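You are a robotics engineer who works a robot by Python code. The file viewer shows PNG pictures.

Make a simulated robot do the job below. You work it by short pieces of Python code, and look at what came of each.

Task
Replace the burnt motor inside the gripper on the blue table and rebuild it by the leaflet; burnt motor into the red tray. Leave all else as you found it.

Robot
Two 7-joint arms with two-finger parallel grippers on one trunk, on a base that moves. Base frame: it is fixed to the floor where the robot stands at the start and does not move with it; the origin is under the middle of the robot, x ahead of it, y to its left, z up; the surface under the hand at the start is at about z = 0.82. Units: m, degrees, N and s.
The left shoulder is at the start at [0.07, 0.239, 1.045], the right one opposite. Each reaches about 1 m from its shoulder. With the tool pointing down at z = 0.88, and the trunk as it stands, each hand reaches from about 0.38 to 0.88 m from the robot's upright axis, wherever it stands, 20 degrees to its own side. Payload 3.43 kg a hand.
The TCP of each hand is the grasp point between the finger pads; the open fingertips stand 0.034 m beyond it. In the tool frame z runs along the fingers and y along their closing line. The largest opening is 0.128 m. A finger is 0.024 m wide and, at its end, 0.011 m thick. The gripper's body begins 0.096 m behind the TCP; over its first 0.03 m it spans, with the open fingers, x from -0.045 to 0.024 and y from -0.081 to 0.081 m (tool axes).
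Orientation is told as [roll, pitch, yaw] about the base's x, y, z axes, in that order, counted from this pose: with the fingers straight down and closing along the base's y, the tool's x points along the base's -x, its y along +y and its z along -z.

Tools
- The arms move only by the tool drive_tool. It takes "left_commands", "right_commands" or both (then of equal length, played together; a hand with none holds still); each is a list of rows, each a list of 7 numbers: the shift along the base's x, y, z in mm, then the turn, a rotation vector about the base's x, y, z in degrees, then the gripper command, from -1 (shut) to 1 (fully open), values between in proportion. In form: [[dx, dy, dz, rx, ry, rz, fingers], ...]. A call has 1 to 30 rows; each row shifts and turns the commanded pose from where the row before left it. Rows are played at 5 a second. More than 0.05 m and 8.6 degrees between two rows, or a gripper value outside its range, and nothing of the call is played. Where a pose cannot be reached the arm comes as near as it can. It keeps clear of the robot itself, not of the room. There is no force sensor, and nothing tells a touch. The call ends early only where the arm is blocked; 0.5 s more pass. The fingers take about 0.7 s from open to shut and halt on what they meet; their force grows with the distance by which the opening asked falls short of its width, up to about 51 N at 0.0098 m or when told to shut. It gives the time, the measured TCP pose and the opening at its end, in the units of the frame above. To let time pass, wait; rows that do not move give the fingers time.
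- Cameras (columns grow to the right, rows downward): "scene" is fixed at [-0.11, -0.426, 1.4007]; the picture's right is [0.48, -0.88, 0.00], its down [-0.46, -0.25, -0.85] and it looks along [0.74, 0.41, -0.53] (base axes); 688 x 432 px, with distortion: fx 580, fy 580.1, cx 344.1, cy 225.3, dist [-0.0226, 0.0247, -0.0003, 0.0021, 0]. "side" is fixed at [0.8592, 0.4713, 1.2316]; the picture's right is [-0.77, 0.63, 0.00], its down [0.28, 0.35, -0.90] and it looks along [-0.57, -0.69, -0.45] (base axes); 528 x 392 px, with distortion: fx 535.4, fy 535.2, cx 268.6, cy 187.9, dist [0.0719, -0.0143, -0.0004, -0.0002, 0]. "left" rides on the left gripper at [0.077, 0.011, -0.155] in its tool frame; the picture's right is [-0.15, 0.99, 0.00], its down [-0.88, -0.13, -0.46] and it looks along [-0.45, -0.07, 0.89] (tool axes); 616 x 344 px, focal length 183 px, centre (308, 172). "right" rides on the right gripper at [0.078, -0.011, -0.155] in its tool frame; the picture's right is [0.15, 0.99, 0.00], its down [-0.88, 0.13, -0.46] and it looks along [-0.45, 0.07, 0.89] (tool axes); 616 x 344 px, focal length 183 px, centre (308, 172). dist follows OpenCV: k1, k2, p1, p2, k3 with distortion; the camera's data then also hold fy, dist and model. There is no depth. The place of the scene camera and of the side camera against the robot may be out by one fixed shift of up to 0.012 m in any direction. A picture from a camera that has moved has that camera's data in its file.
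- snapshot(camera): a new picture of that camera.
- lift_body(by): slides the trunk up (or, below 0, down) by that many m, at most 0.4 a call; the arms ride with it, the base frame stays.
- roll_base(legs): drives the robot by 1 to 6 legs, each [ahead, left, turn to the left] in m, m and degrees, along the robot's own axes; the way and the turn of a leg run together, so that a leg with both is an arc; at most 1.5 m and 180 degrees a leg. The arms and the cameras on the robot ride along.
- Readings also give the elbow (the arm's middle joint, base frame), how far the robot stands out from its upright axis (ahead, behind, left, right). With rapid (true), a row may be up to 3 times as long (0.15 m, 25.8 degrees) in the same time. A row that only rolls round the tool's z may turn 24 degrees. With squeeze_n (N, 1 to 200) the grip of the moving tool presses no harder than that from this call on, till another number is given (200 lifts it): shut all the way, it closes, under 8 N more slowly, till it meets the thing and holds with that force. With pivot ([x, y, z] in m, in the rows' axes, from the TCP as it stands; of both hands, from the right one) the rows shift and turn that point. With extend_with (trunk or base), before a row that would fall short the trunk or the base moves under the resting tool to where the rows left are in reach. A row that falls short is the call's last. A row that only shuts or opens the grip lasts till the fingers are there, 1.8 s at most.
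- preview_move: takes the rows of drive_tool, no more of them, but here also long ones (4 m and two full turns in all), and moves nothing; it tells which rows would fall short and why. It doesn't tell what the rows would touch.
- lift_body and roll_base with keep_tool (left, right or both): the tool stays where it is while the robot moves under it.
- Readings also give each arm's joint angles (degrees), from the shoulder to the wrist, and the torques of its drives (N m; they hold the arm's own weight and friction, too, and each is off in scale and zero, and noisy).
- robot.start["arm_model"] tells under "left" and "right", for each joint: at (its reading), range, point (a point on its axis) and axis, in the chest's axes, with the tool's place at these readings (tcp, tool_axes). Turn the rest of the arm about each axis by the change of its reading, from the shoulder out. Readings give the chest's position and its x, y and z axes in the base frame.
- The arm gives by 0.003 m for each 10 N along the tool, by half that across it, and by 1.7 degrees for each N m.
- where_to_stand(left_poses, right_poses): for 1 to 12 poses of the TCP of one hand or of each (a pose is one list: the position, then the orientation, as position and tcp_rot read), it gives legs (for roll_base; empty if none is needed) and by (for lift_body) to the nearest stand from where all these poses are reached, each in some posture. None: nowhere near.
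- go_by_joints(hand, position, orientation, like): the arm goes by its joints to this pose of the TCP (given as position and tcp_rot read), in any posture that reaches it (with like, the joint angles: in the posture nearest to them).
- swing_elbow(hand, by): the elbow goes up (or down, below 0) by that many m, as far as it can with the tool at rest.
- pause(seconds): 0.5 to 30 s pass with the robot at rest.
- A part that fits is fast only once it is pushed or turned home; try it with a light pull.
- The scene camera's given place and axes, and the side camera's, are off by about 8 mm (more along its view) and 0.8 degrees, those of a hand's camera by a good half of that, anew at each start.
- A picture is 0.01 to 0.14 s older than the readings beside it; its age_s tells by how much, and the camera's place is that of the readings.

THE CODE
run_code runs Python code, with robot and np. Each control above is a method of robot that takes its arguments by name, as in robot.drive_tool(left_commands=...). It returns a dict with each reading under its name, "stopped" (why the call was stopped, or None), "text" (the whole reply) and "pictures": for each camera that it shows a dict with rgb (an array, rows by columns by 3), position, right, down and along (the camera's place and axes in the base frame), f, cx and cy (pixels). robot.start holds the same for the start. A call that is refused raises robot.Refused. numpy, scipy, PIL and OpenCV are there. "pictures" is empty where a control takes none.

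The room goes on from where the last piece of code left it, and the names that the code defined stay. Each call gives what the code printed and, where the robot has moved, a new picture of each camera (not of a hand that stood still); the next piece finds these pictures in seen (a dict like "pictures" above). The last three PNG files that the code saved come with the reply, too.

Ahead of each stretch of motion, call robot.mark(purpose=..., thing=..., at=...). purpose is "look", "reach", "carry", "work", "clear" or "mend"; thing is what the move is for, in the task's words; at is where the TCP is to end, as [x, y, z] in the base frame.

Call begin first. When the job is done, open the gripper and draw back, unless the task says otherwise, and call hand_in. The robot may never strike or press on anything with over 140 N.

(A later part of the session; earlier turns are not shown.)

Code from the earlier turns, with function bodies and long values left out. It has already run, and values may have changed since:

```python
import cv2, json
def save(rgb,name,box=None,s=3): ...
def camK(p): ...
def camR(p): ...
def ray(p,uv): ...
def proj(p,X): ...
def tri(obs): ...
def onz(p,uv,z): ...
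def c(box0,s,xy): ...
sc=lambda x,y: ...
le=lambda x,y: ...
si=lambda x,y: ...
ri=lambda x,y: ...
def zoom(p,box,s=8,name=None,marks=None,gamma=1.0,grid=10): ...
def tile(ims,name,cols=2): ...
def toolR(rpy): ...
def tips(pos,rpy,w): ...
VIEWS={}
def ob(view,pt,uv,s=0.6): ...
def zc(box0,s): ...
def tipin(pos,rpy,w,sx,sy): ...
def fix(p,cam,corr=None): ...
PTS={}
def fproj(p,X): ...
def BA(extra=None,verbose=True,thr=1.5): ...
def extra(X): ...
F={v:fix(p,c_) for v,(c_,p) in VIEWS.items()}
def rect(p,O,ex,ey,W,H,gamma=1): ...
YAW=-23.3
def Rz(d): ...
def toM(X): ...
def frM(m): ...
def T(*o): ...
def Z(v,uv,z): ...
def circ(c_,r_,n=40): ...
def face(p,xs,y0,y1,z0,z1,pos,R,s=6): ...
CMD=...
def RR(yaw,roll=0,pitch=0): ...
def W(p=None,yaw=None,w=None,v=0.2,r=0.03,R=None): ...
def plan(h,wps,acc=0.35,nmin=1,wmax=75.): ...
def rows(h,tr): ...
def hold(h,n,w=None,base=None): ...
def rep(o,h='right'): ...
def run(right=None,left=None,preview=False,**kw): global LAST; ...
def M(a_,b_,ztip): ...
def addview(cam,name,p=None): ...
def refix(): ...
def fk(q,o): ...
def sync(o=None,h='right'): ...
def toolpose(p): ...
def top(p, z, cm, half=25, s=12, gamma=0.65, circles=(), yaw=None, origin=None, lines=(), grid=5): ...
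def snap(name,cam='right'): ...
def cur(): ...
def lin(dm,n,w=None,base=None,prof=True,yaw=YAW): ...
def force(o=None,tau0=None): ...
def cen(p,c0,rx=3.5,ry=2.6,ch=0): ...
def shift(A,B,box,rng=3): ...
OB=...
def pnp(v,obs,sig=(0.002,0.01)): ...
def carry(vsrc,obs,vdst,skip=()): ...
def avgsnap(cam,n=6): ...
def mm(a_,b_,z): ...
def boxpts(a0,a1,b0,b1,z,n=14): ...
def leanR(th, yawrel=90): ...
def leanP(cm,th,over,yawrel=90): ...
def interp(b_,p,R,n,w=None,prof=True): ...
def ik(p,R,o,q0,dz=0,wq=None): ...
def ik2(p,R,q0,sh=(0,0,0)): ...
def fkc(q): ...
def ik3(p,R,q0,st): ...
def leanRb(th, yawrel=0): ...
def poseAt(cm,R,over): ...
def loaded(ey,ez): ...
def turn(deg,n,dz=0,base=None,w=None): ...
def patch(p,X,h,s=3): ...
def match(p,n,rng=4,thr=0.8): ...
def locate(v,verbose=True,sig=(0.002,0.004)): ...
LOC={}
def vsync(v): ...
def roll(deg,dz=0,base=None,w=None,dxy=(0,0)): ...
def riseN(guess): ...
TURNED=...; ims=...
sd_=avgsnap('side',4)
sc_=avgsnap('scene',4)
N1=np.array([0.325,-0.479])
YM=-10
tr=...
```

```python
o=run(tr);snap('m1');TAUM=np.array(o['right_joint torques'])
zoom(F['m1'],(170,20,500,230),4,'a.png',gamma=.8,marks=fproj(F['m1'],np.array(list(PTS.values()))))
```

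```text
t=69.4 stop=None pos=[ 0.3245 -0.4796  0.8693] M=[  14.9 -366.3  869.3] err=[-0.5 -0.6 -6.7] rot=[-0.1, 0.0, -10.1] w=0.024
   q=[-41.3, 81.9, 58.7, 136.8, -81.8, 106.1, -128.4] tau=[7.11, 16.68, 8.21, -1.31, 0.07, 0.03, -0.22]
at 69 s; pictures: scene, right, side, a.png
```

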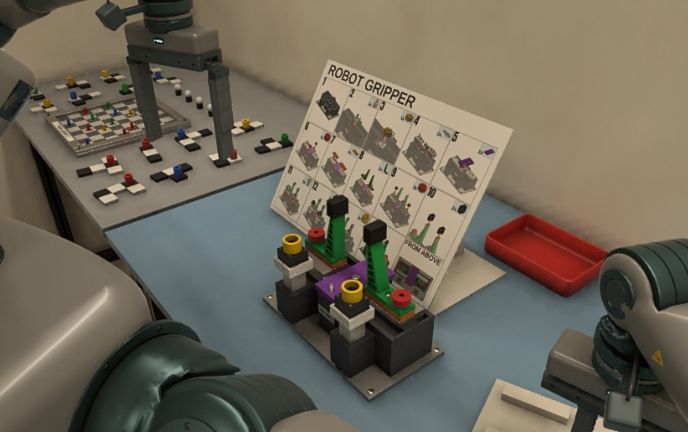

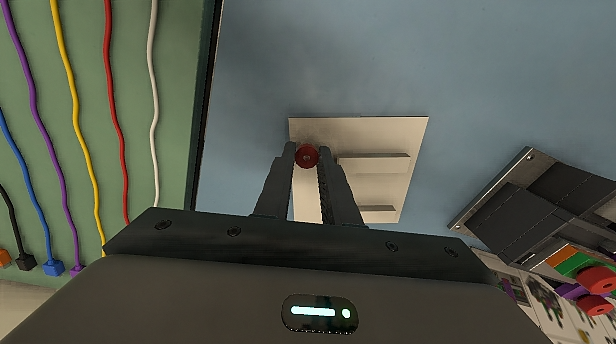

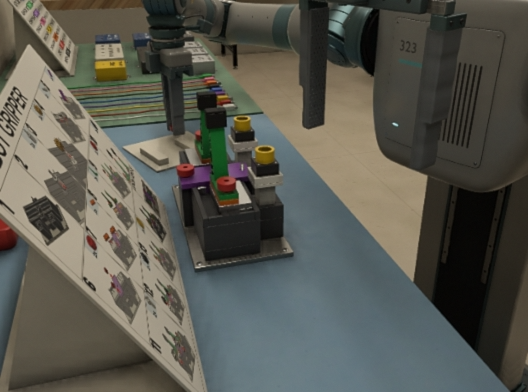

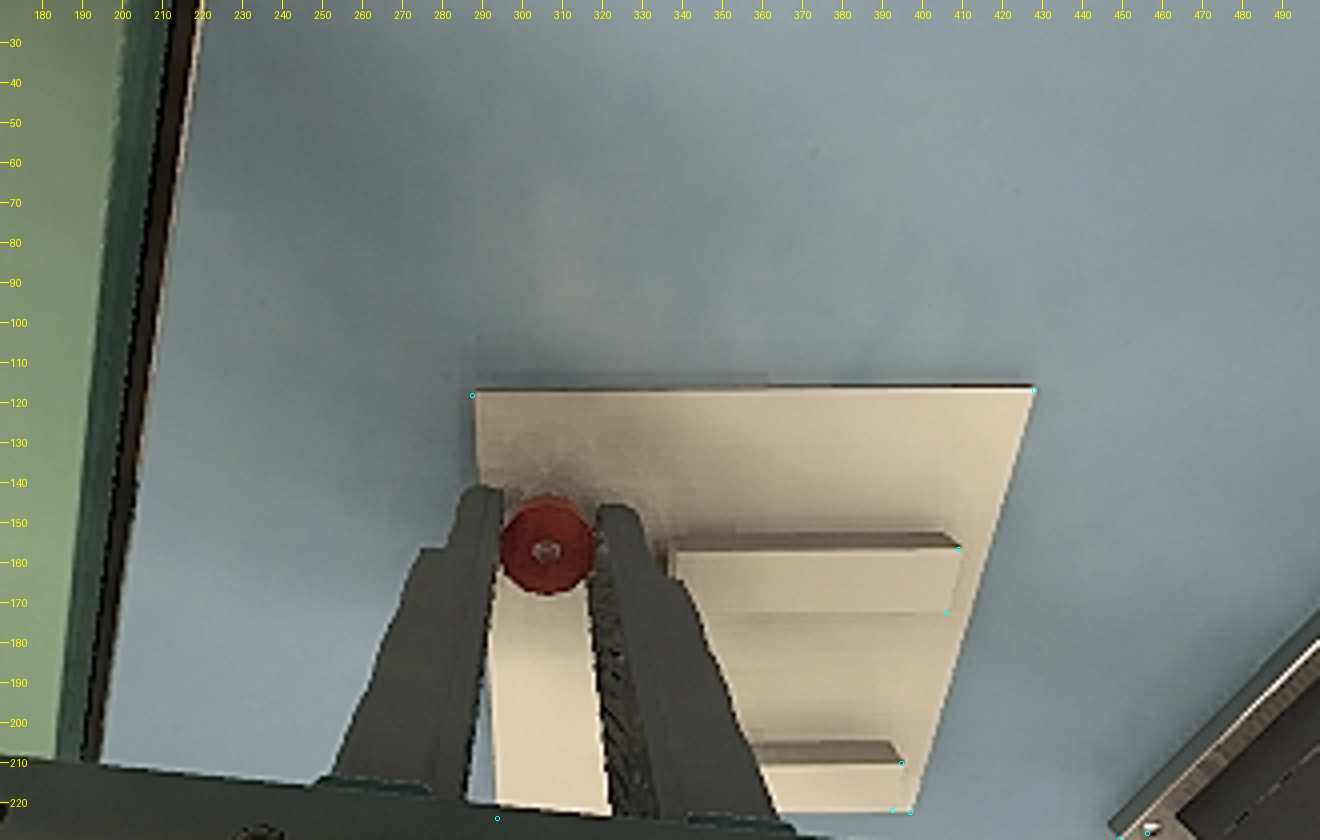

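```python
CMD['right']['p'][2]=0.8698
o=run(lin([0,0,-12],3));print(force(tau0=TAUM));snap('m2')
tile([zoom(F[v],(280,110,350,180),9,gamma=.7,grid=5) for v in('m1','m2')],'a.png')
```

```text
t=70.6 stop=None pos=[ 0.3242 -0.4793  0.8604] M=[  14.5 -366.1  860.4] err=[-0.8 -0.3  2.6] rot=[-0.1, 0.0, -10.1] w=0.024
   q=[-41.8, 81.2, 57.6, 137.2, -83.2, 105.3, -128.8] tau=[6.56, 16.63, 7.93, -1.38, -0.05, -0.11, -0.25]
[ 0.7  0.3 -1.9]
at 71 s; pictures: scene, right, side, a.png
```

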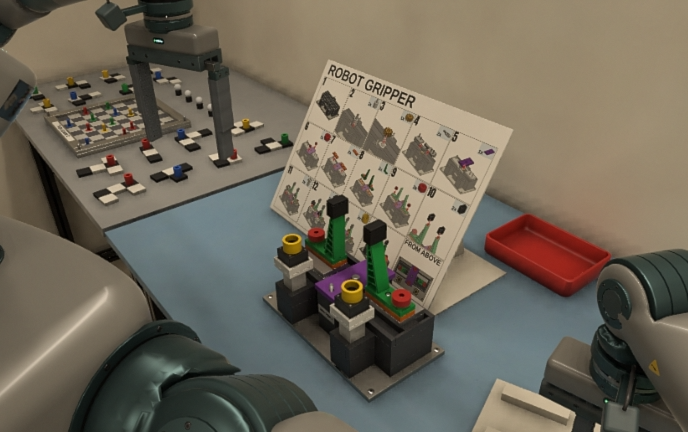

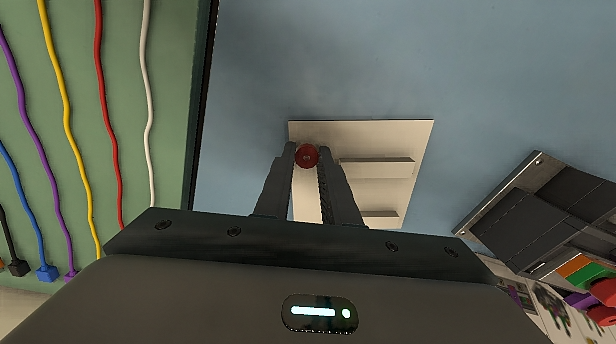

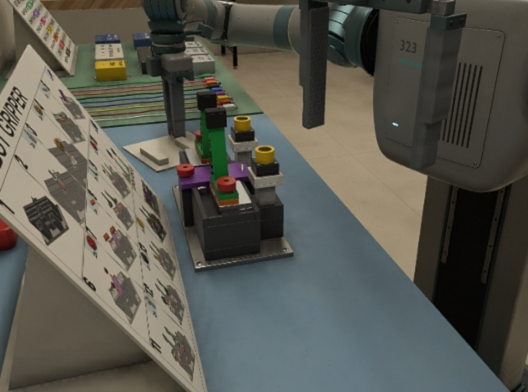

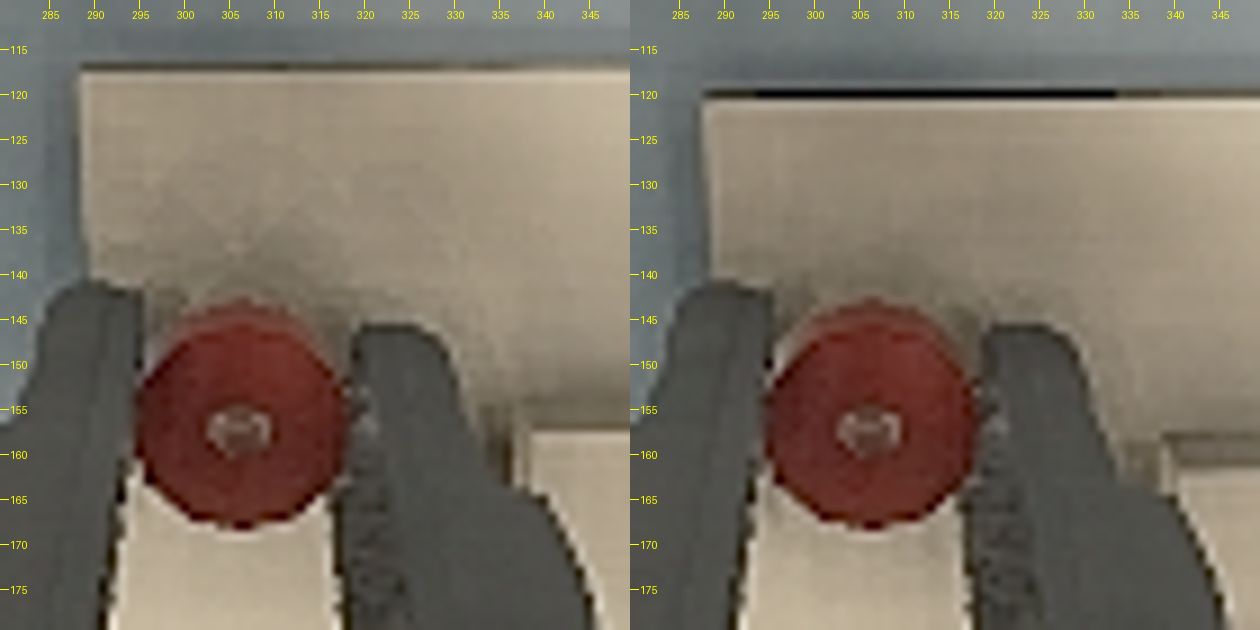

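```python
def corner(p,uv,w=3):
    g=cv2.cvtColor(np.asarray(p['rgb']),cv2.COLOR_RGB2GRAY).astype(np.float32);c_=np.array([[uv]],np.float32)
    return cv2.cornerSubPix(g,c_,(w,w),(-1,-1),(3,40,0.01))[0,0]
for v in('m1','m2'):
    print(v,fproj(F[v],np.array([PTS[n] for n in('matNR','matNL','matFL','r1b','r2b','plNR','scNR','scFR','plFR')])).round(1).tolist())
tile([zoom(F[v],(275,105,465,245),5,gamma=.8) for v in('m1','m2')]+[zoom(F[v],(435,135,616,320),4,gamma=.7) for v in('m1','m2')],'a.png')
zoom(avgsnap('side'),(150,110,210,160),16,'b.png',gamma=.7,grid=5)
```

```text
m1 [[287.7, 118.5], [428.1, 117.2], [397.1, 222.6], [409.0, 156.8], [395.0, 210.3], [531.3, 148.1], [529.6, 157.6], [456.4, 227.9], [449.4, 229.4]]
m2 [[286.8, 121.2], [433.7, 119.9], [400.1, 228.2], [413.5, 161.3], [398.2, 216.0], [541.1, 152.1], [539.1, 161.9], [461.3, 233.6], [454.1, 235.1]]
at 71 s; pictures: a.png, b.png
```

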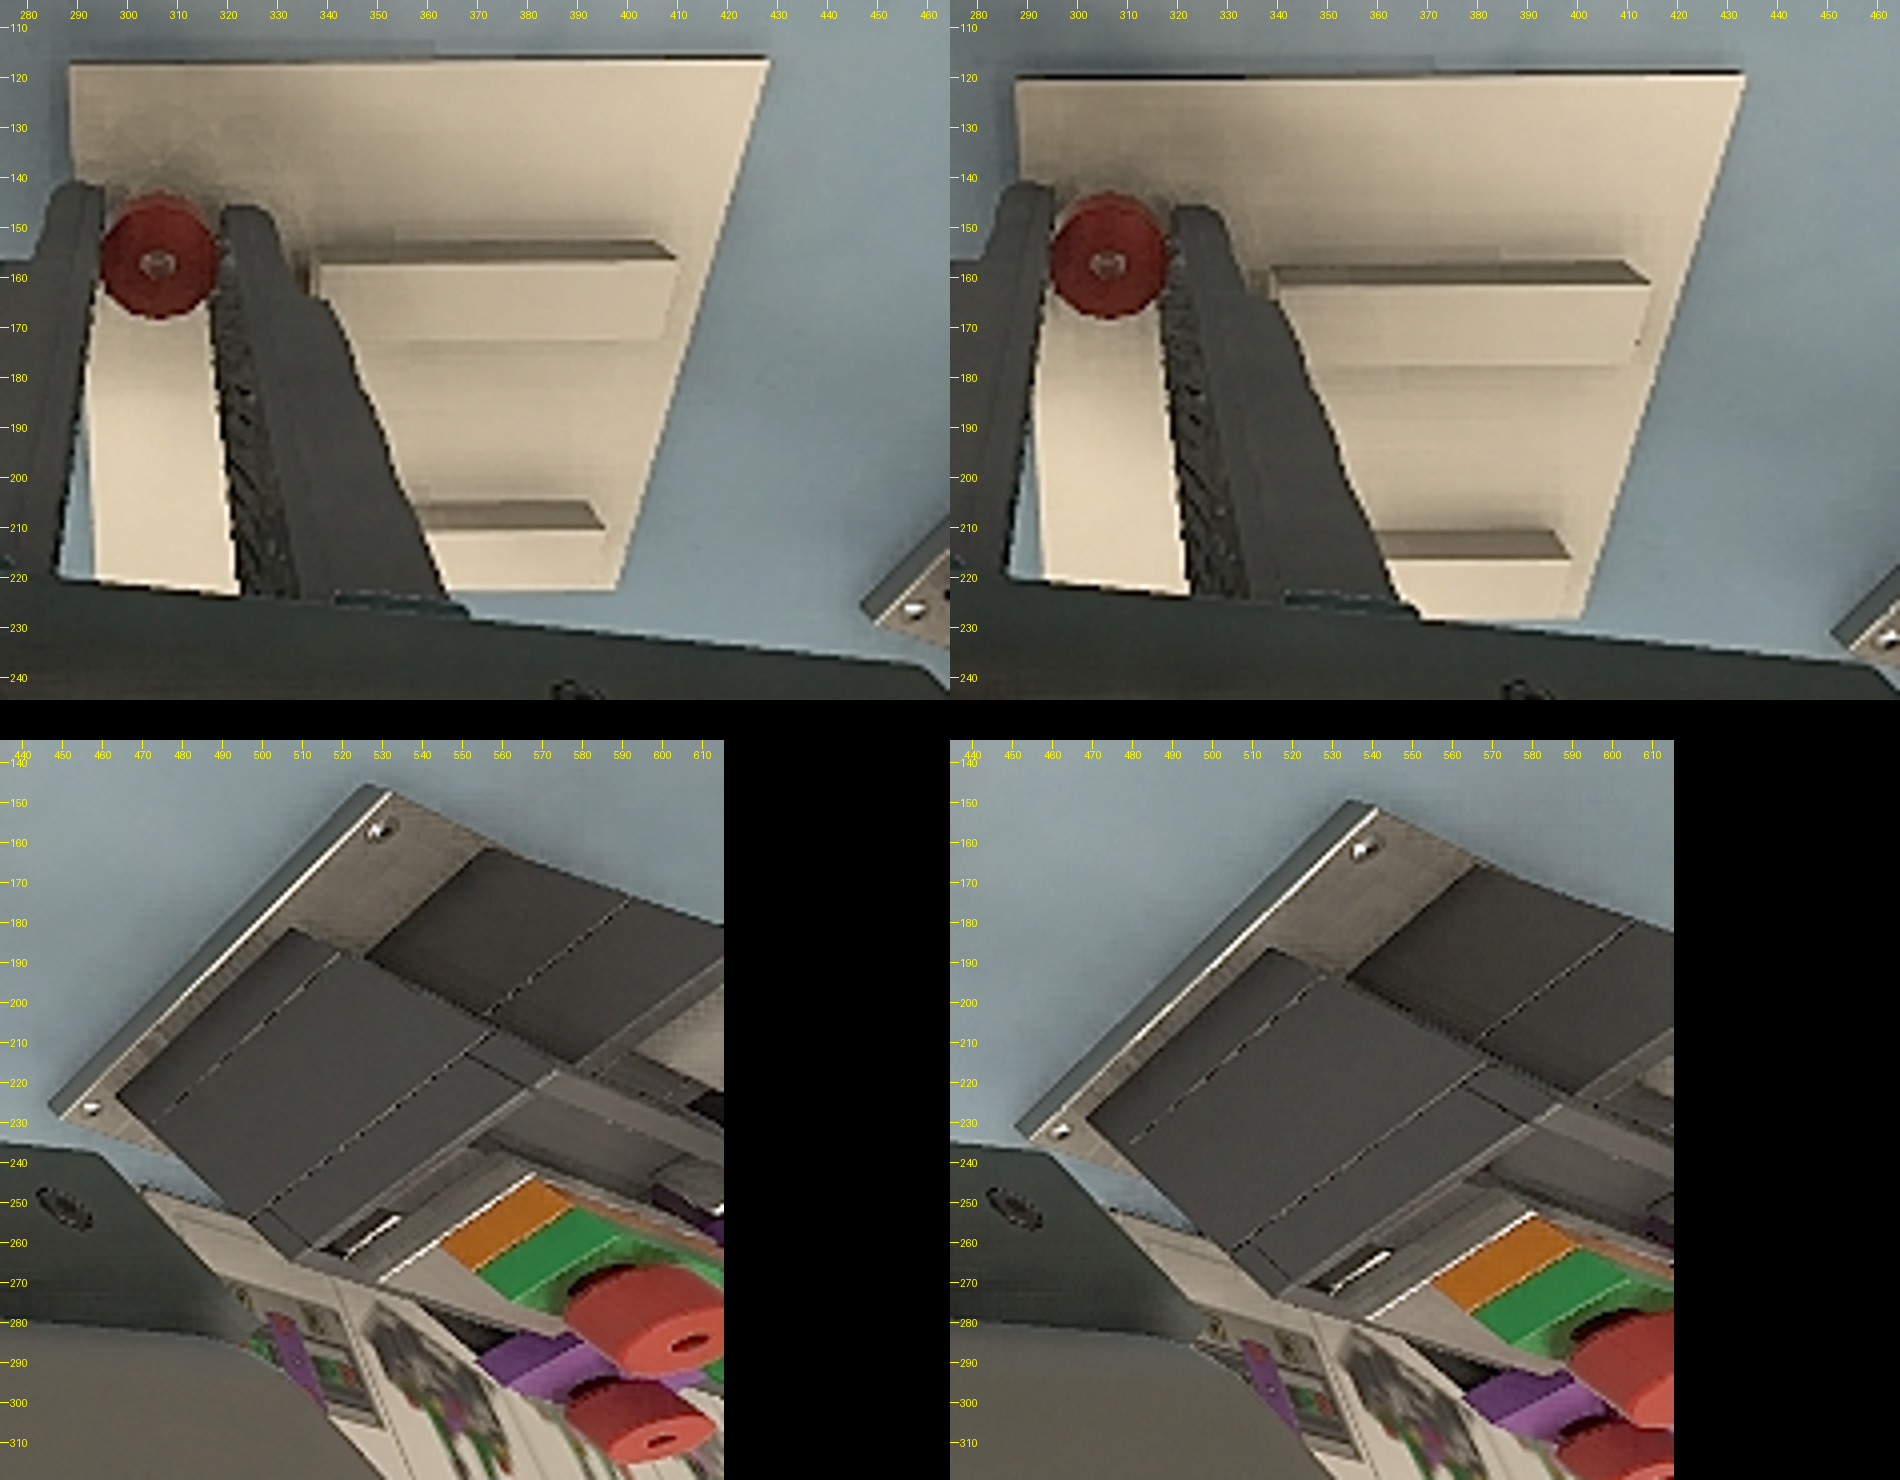

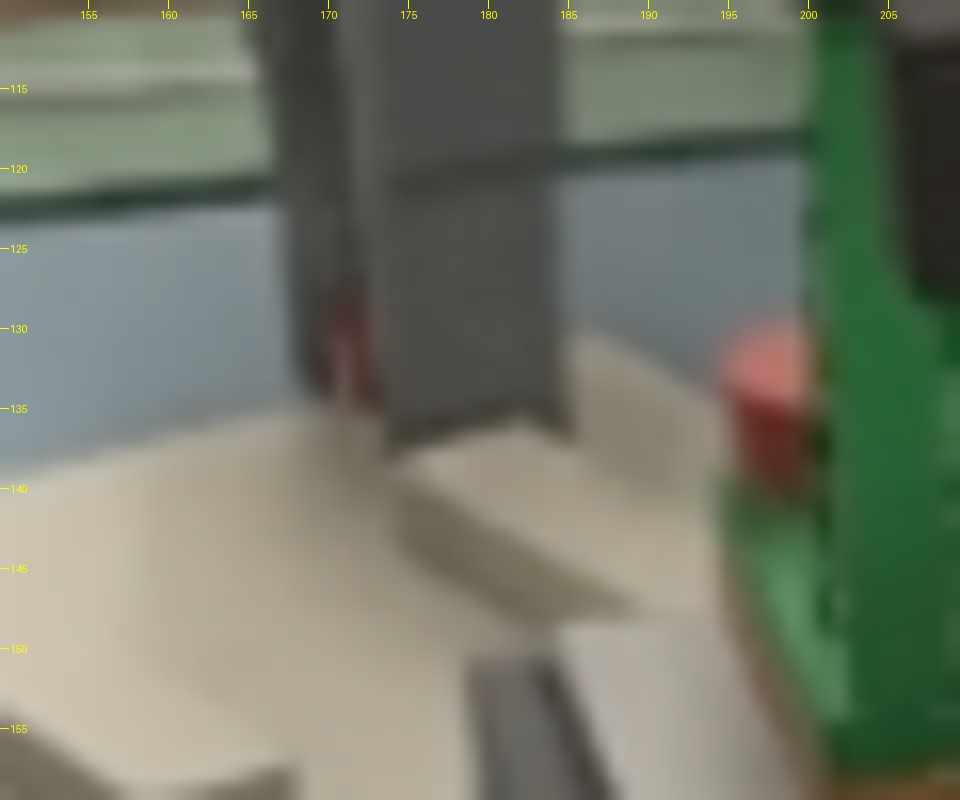

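```python
a=zc((275,105),5);b=zc((435,135),4)
OB['m1']={'matNR':a(69,66),'matNL':a(769,60),'matFL':a(615,589),'r1b':a(678,260),'r2b':a(606,529),'plNR':b(392,792-740),'scNR':b(382,830-740),'scFR':b(92,1107-740),'plFR':b(60,1120-740),'nutR':b(690,1343-740)}
OB['m2']={'matNR':a(65,82),'matNL':a(795,76),'matFL':a(630,617),'r1b':a(701,284),'r2b':a(621,558),'plNR':b(430,808-740),'scNR':b(414,848-740),'scFR':b(110,1131-740),'plFR':b(78,1142-740)}
for v in('m1','m2'):
    q,tp,e,rms=pnp(v,OB[v],(0.002,0.004));LOC[v]=(q,tp,e);print(v,tp,e.round(2),rms.round(2),toolpose(VIEWS[v][1])[0])
```

```text
m1 [ 0.3262 -0.4806  0.8711] [-0.01 -0.15 -9.9 ] 0.45 [ 0.3258 -0.4799  0.8709]
m2 [ 0.3251 -0.4805  0.8611] [-0.02 -0.03 -9.95] 0.51 [ 0.325  -0.4797  0.861 ]
at 71 s; pictures: none, as the robot has not moved
```

```python
CMD['right']['p']=LOC['m2'][1].copy()
tr=lin([0,0,-2.8],1);tr+=hold('right',1,base=tr[-1]);o=run(tr);print(force(tau0=TAUM));snap('m3')
robot.mark(purpose='clear',thing='near red thumb nut: let go on the mat',at=[0.345,-0.475,0.98])
o=run(hold('right',1,w=0.040));snap('m4')
o=run(plan('right',[W([N1[0],N1[1],0.92],v=0.2,r=0.03),W([0.345,-0.475,0.98],yaw=YAW,v=0.2)]));snap('m5')
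tile([zoom(F[v],(280,110,350,180),9,gamma=.7,grid=5) for v in('m3','m4')],'a.png')
qA=np.array(o['right_joint angles']);st=(0,0,0,0)
for nm,p in(('same',CMD['right']['p']),('mid',np.array([0.40,-0.40,1.05])),('far nut',M(42,0,1040))):
    qB,mg=ik3(p,RR(YAW),np.array([95,70,-85,130,-70,90,-100.]),st);print(nm,qB.round(0),mg)
    for t in np.linspace(0,1,7):
        tp,Rt,_,pt=fkc(qA+(qB-qA)*t);print('    ',(tp+[0.004,0,1.045]).round(3),Rt[:,2].round(2),(pt[3]+[0.004,0,1.045]).round(2))
```

```text
t=71.1 stop=None pos=[ 0.3244 -0.4802  0.8597] M=[  15.  -366.9  859.7] err=[-0.7  0.3  1.4] rot=[-0.1, 0.0, -10.1] w=0.024
   q=[-41.9, 81.3, 57.3, 137.1, -83.5, 105.0, -128.9] tau=[6.38, 15.12, 6.83, -0.98, 0.0, -0.26, -0.28]
[ 0.8  1.  -5.7]
t=71.7 stop=None pos=[ 0.3242 -0.4804  0.8596] M=[  14.9 -367.1  859.6] err=[-0.9  0.1  1.3] rot=[0.2, 0.0, -10.0] w=0.0401
   q=[-41.8, 81.1, 57.4, 137.0, -83.4, 105.0, -129.1] tau=[6.25, 15.05, 7.3, -0.95, -0.07, 0.22, -0.26]
t=73.4 stop=None pos=[ 0.3418 -0.4726  0.9807] M=[  28.  -353.   980.7] err=[-3.2  2.4  0.7] rot=[-0.2, 0.1, -22.9] w=0.04
   q=[-32.0, 91.8, 63.9, 129.3, -67.4, 113.2, -111.7] tau=[9.53, 18.51, 7.89, -2.97, 0.08, 0.04, -0.18]
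same [ 140.   88. -109.  128.  -68.  113. -113.] 1.7510391296670917
     [ 0.341 -0.47   0.983] [ 0. -0. -1.] [ 0.11 -0.67  1.08]
     [ 0.338 -0.475  0.982] [ 0.  0. -1.] [ 0.1  -0.67  1.07]
     [ 0.337 -0.477  0.979] [ 0.    0.01 -1.  ] [ 0.1  -0.67  1.07]
     [ 0.338 -0.476  0.976] [ 0.    0.02 -1.  ] [ 0.1  -0.67  1.06]
     [ 0.341 -0.474  0.975] [ 0.    0.02 -1.  ] [ 0.1  -0.67  1.06]
     [ 0.344 -0.474  0.977] [ 0.    0.01 -1.  ] [ 0.1  -0.67  1.07]
     [ 0.345 -0.475  0.98 ] [ 0.  0. -1.] [ 0.11 -0.67  1.07]
mid [ 139.   71. -106.  121.  -60.  108. -104.] 7.20167340254433
     [ 0.341 -0.47   0.983] [ 0. -0. -1.] [ 0.11 -0.67  1.08]
     [ 0.34  -0.469  0.974] [ 0.    0.09 -1.  ] [ 0.1  -0.67  1.05]
     [ 0.352 -0.453  0.966] [ 0.    0.18 -0.98] [ 0.11 -0.67  1.03]
     [ 0.372 -0.426  0.97 ] [-0.01  0.22 -0.98] [ 0.15 -0.66  1.03]
     [ 0.391 -0.401  0.987] [-0.02  0.2  -0.98] [ 0.18 -0.65  1.05]
     [ 0.402 -0.389  1.015] [-0.02  0.11 -0.99] [ 0.2  -0.64  1.1 ]
     [ 0.4  -0.4   1.05] [ 0.  0. -1.] [ 0.19 -0.63  1.17]
far nut [121.  36. -89. 108. -60. 100. -82.] 15.23119835434467
     [ 0.341 -0.47   0.983] [ 0. -0. -1.] [ 0.11 -0.67  1.08]
     [ 0.347 -0.467  0.954] [ 0.02  0.22 -0.97] [ 0.09 -0.67  1.01]
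     [ 0.384 -0.422  0.933] [ 0.01  0.43 -0.9 ] [ 0.14 -0.65  0.95]
     [ 0.434 -0.343  0.944] [-0.06  0.54 -0.84] [ 0.23 -0.62  0.93]
     [ 0.469 -0.254  0.981] [-0.13  0.49 -0.86] [ 0.33 -0.58  0.98]
     [ 0.484 -0.182  1.027] [-0.13  0.29 -0.95] [ 0.39 -0.52  1.09]
     [ 0.494 -0.154  1.074] [ 0.  0. -1.] [ 0.38 -0.46  1.24]
at 73 s; pictures: scene, right, side, a.png
```

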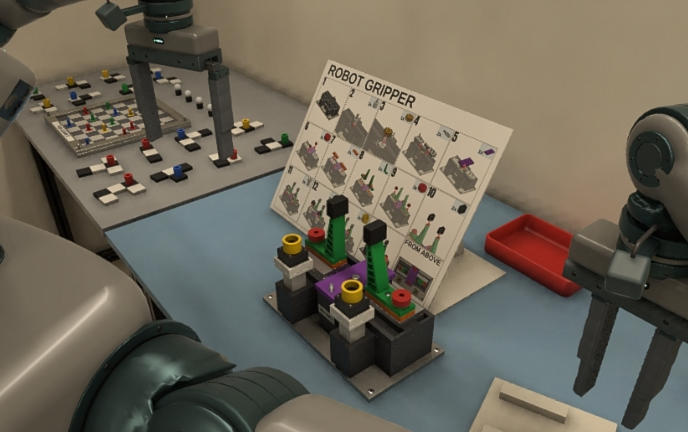

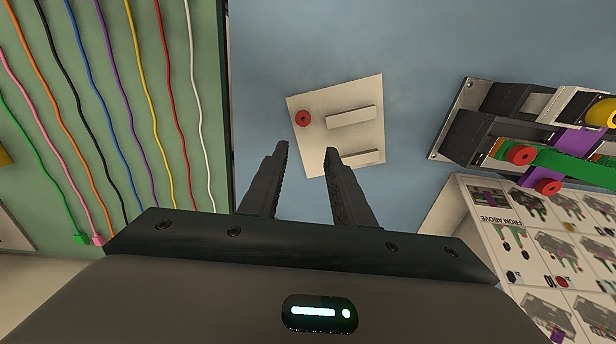

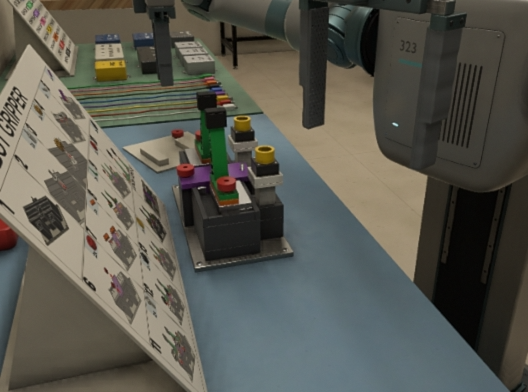

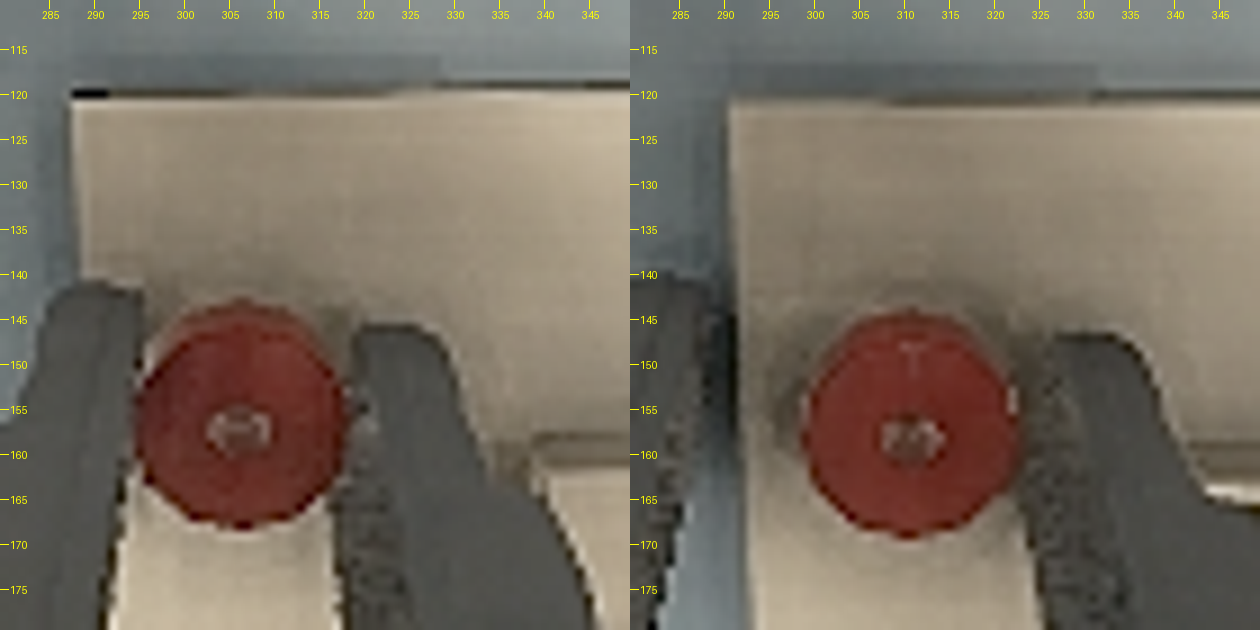

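```python
robot.mark(purpose='reach',thing='far red thumb nut on the purple bridge',at=M(42.1,0.5,903.8).tolist())
o=robot.go_by_joints(hand='right',position=[0.40,-0.40,1.05],orientation=[0,0,YAW],like=[130,70,-100,121,-62,106,-104]);LAST=o
CMD['right']=dict(p=np.array([0.40,-0.40,1.05]),R=RR(YAW),w=0.040);rep(o);snap('g1');print(toolpose(VIEWS['g1'][1])[0]);print(o['text'])
```

```text
t=81.6 stop=None pos=[ 0.4005 -0.4006  1.0503] M=[  53.4 -263.7 1050.3] err=[ 0.5 -0.6  0.3] rot=[0.0, 0.4, -23.2] w=0.04
   q=[128.9, 71.5, -92.8, 121.4, -60.1, 111.8, -101.4] tau=[14.71, -11.44, 7.9, -3.78, 0.13, 0.07, -0.18]
[ 0.4017 -0.3999  1.0514]
clock: 81.6
left_position: [0.4685, 0.1499, 1.0699]
left_tcp_rot: [0.1, 0.1, 0.1]
left_gripper_width: 0.128
left_joint angles: [117.3, 36.5, -81.6, 113.2, -59.5, 102.9, -98.1]
left_joint torques: [20.25, -3.32, 8.89, -3.57, -0.05, 0.02, 0.04]
left_elbow: [0.3896, 0.4667, 1.2165]
right_position: [0.4005, -0.4006, 1.0503]
right_tcp_rot: [0.0, 0.4, -23.2]
right_gripper_width: 0.04
right_joint angles: [128.9, 71.5, -92.8, 121.4, -60.1, 111.8, -101.4]
right_joint torques: [14.71, -11.44, 7.9, -3.78, 0.13, 0.07, -0.18]
right_elbow: [0.2, -0.6341, 1.1515]
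trunk travel left (down, up): [-0.525, 0.415]
robot x, y, heading: [0.0058, 0.0001, -0.1]
stands out: [0.514, 0.299, 0.54, 0.711]
chest position: [0.0032, -0.0009, 1.0443]
chest axes: [[1.0, -0.001, -0.0032], [0.001, 1.0, 0.0009], [0.0032, -0.0009, 1.0]]
at 82 s; pictures: scene, right, side
```

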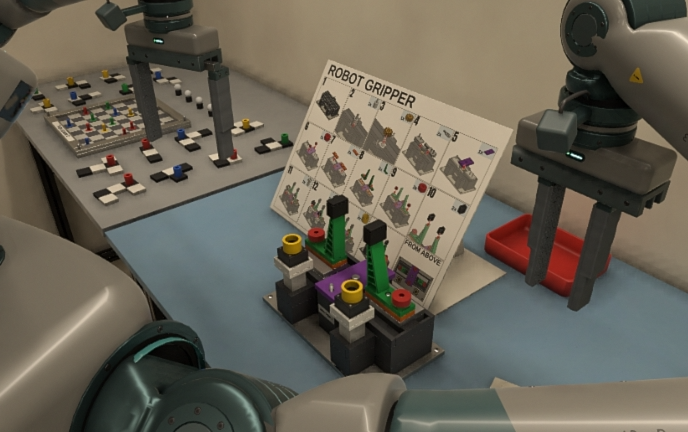

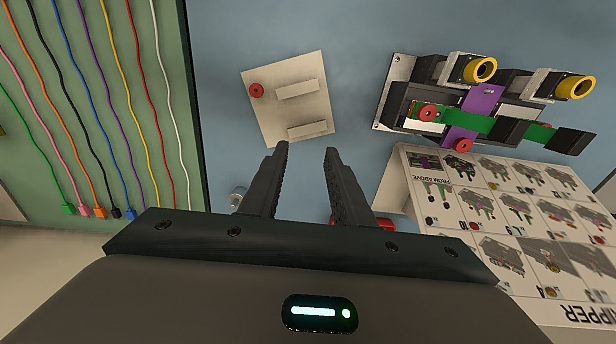

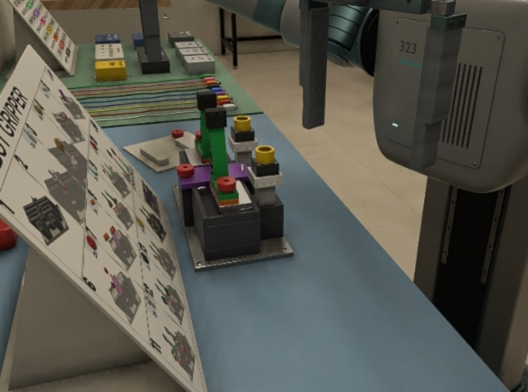

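```python
tr=plan('right',[W(M(46,-120,1045),r=0.06),W(M(42.1,0.5,1040),yaw=-95,w=0.036,r=0.035),W(M(42.1,0.5,924),yaw=-140,v=0.14)])
print(len(tr),run(tr,preview=True))
for q in tr: print((toM(q['p'])*1000-[0,0,34]).round(0),q['R'].as_euler('xyz',degrees=True).round(1)[2])
o=run(tr);snap('f1');locate('f1');print((toM(toolpose(VIEWS['f1'][1])[0])*1000).round(1))
zoom(F['f1'],(170,20,450,230),5,'a.png',gamma=.7,marks=fproj(LOC['f1'][0] if 'f1' in LOC else F['f1'],np.array(list(PTS.values()))))
```

```text
17 every row is in reach
[  52. -257. 1017.] -25.0
[  52. -238. 1021.] -30.1
[  50. -211. 1027.] -37.8
[  49. -182. 1032.] -45.6
[  48. -154. 1038.] -53.4
[  46. -125. 1041.] -61.2
[  45.  -96. 1043.] -69.0
[  44.  -67. 1043.] -76.8
[  43.  -38. 1042.] -84.6
[  43.  -14. 1036.] -92.3
[  42.   -4. 1025.] -99.4
[  42.    0. 1009.] -107.2
[ 42.   0. 989.] -115.0
[ 42.   0. 968.] -122.8
[ 42.   0. 948.] -130.6
[ 42.   0. 930.] -137.5
[ 42.   0. 924.] -140.0
t=85.9 stop=None pos=[ 0.4968 -0.1537  0.96  ] M=[ 44.2   1.2 960. ] err=[ 2.2 -0.2  2. ] rot=[-0.2, -0.1, -139.6] w=0.0367
   q=[129.7, 34.3, -116.1, 117.8, -61.5, 75.0, 31.6] tau=[22.28, -2.73, 8.28, -3.86, -0.08, -0.14, -0.25]
few ['plNL']
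[ 42.3   0.4 961.7]
at 86 s; pictures: scene, right, side, a.png
```

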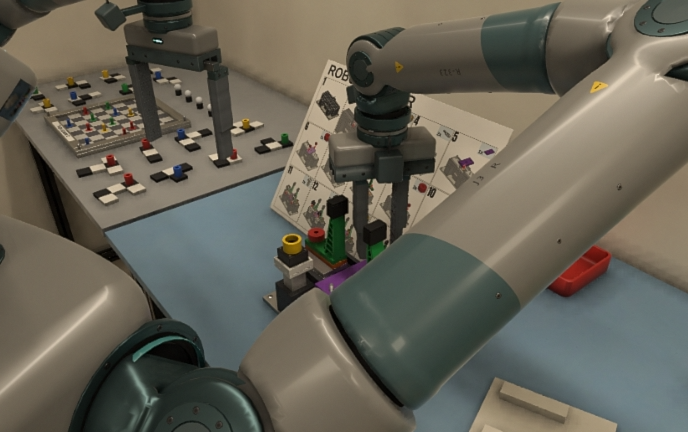

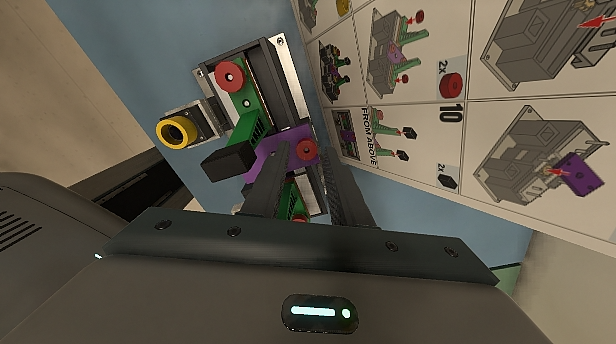

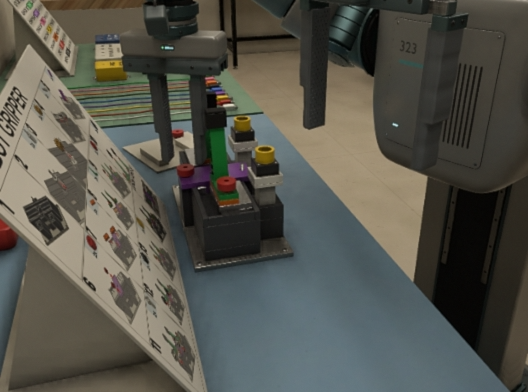

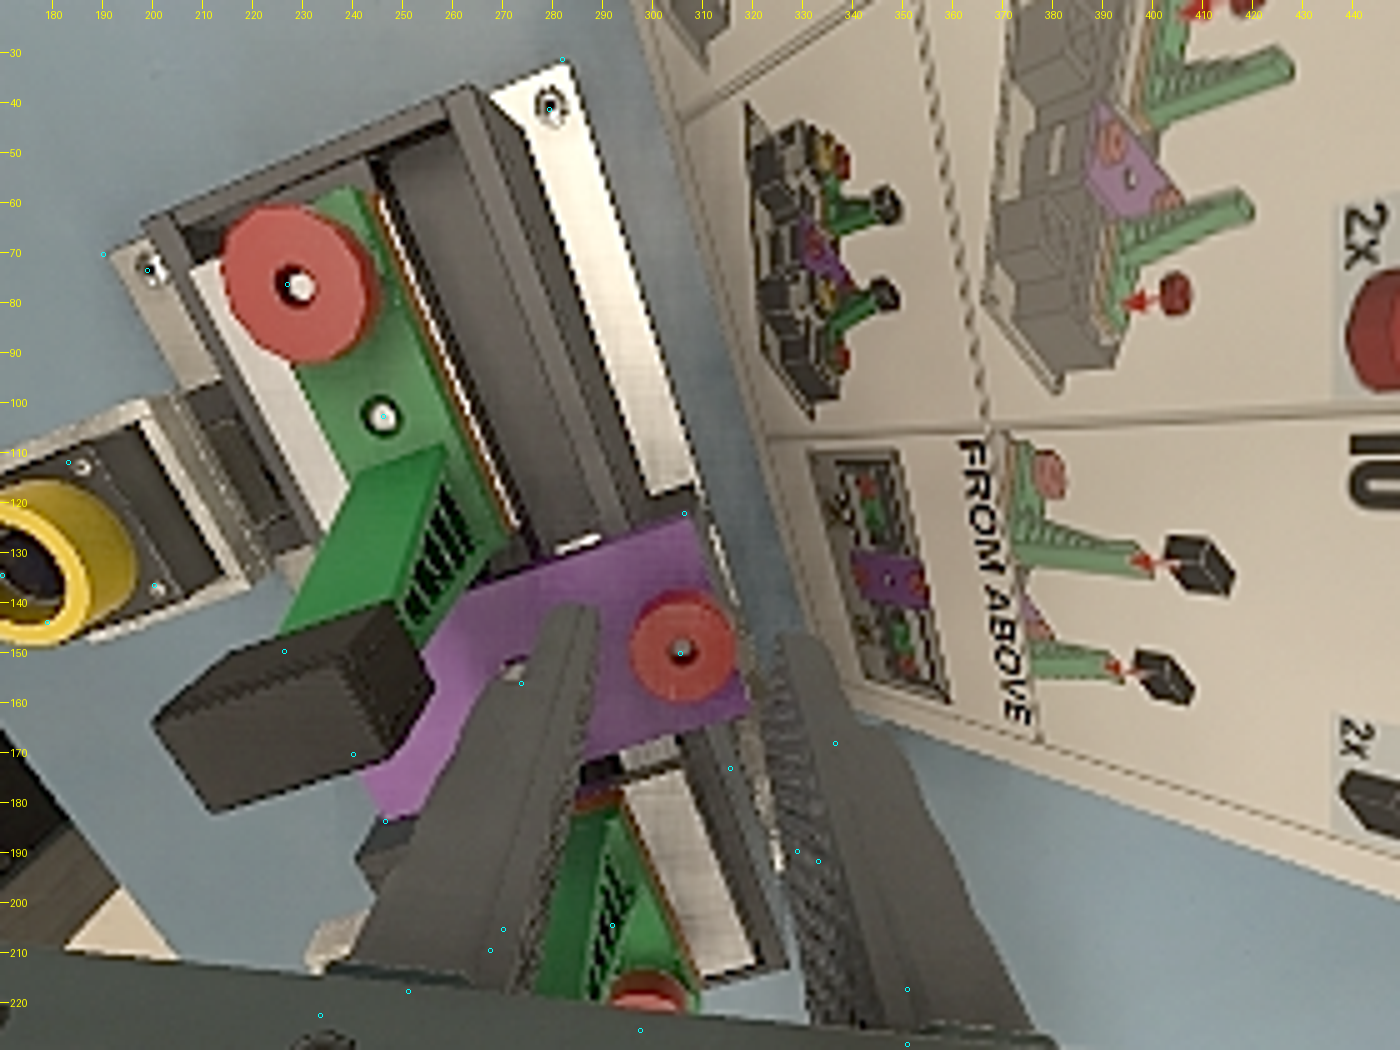

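```python
zoom(F['n1_g3'],(165,0,425,225),6,'a.png',gamma=.7,marks=fproj(F['n1_g3'],np.array(list(PTS.values()))))
zoom(F['n1_t4'],(215,0,395,150),8,'b.png',gamma=.7,marks=fproj(F['n1_t4'],np.array(list(PTS.values()))))
zoom(F['f1'],(150,20,330,175),8,'c.png',gamma=.7)
```

```text
at 86 s; pictures: a.png, b.png, c.png
```

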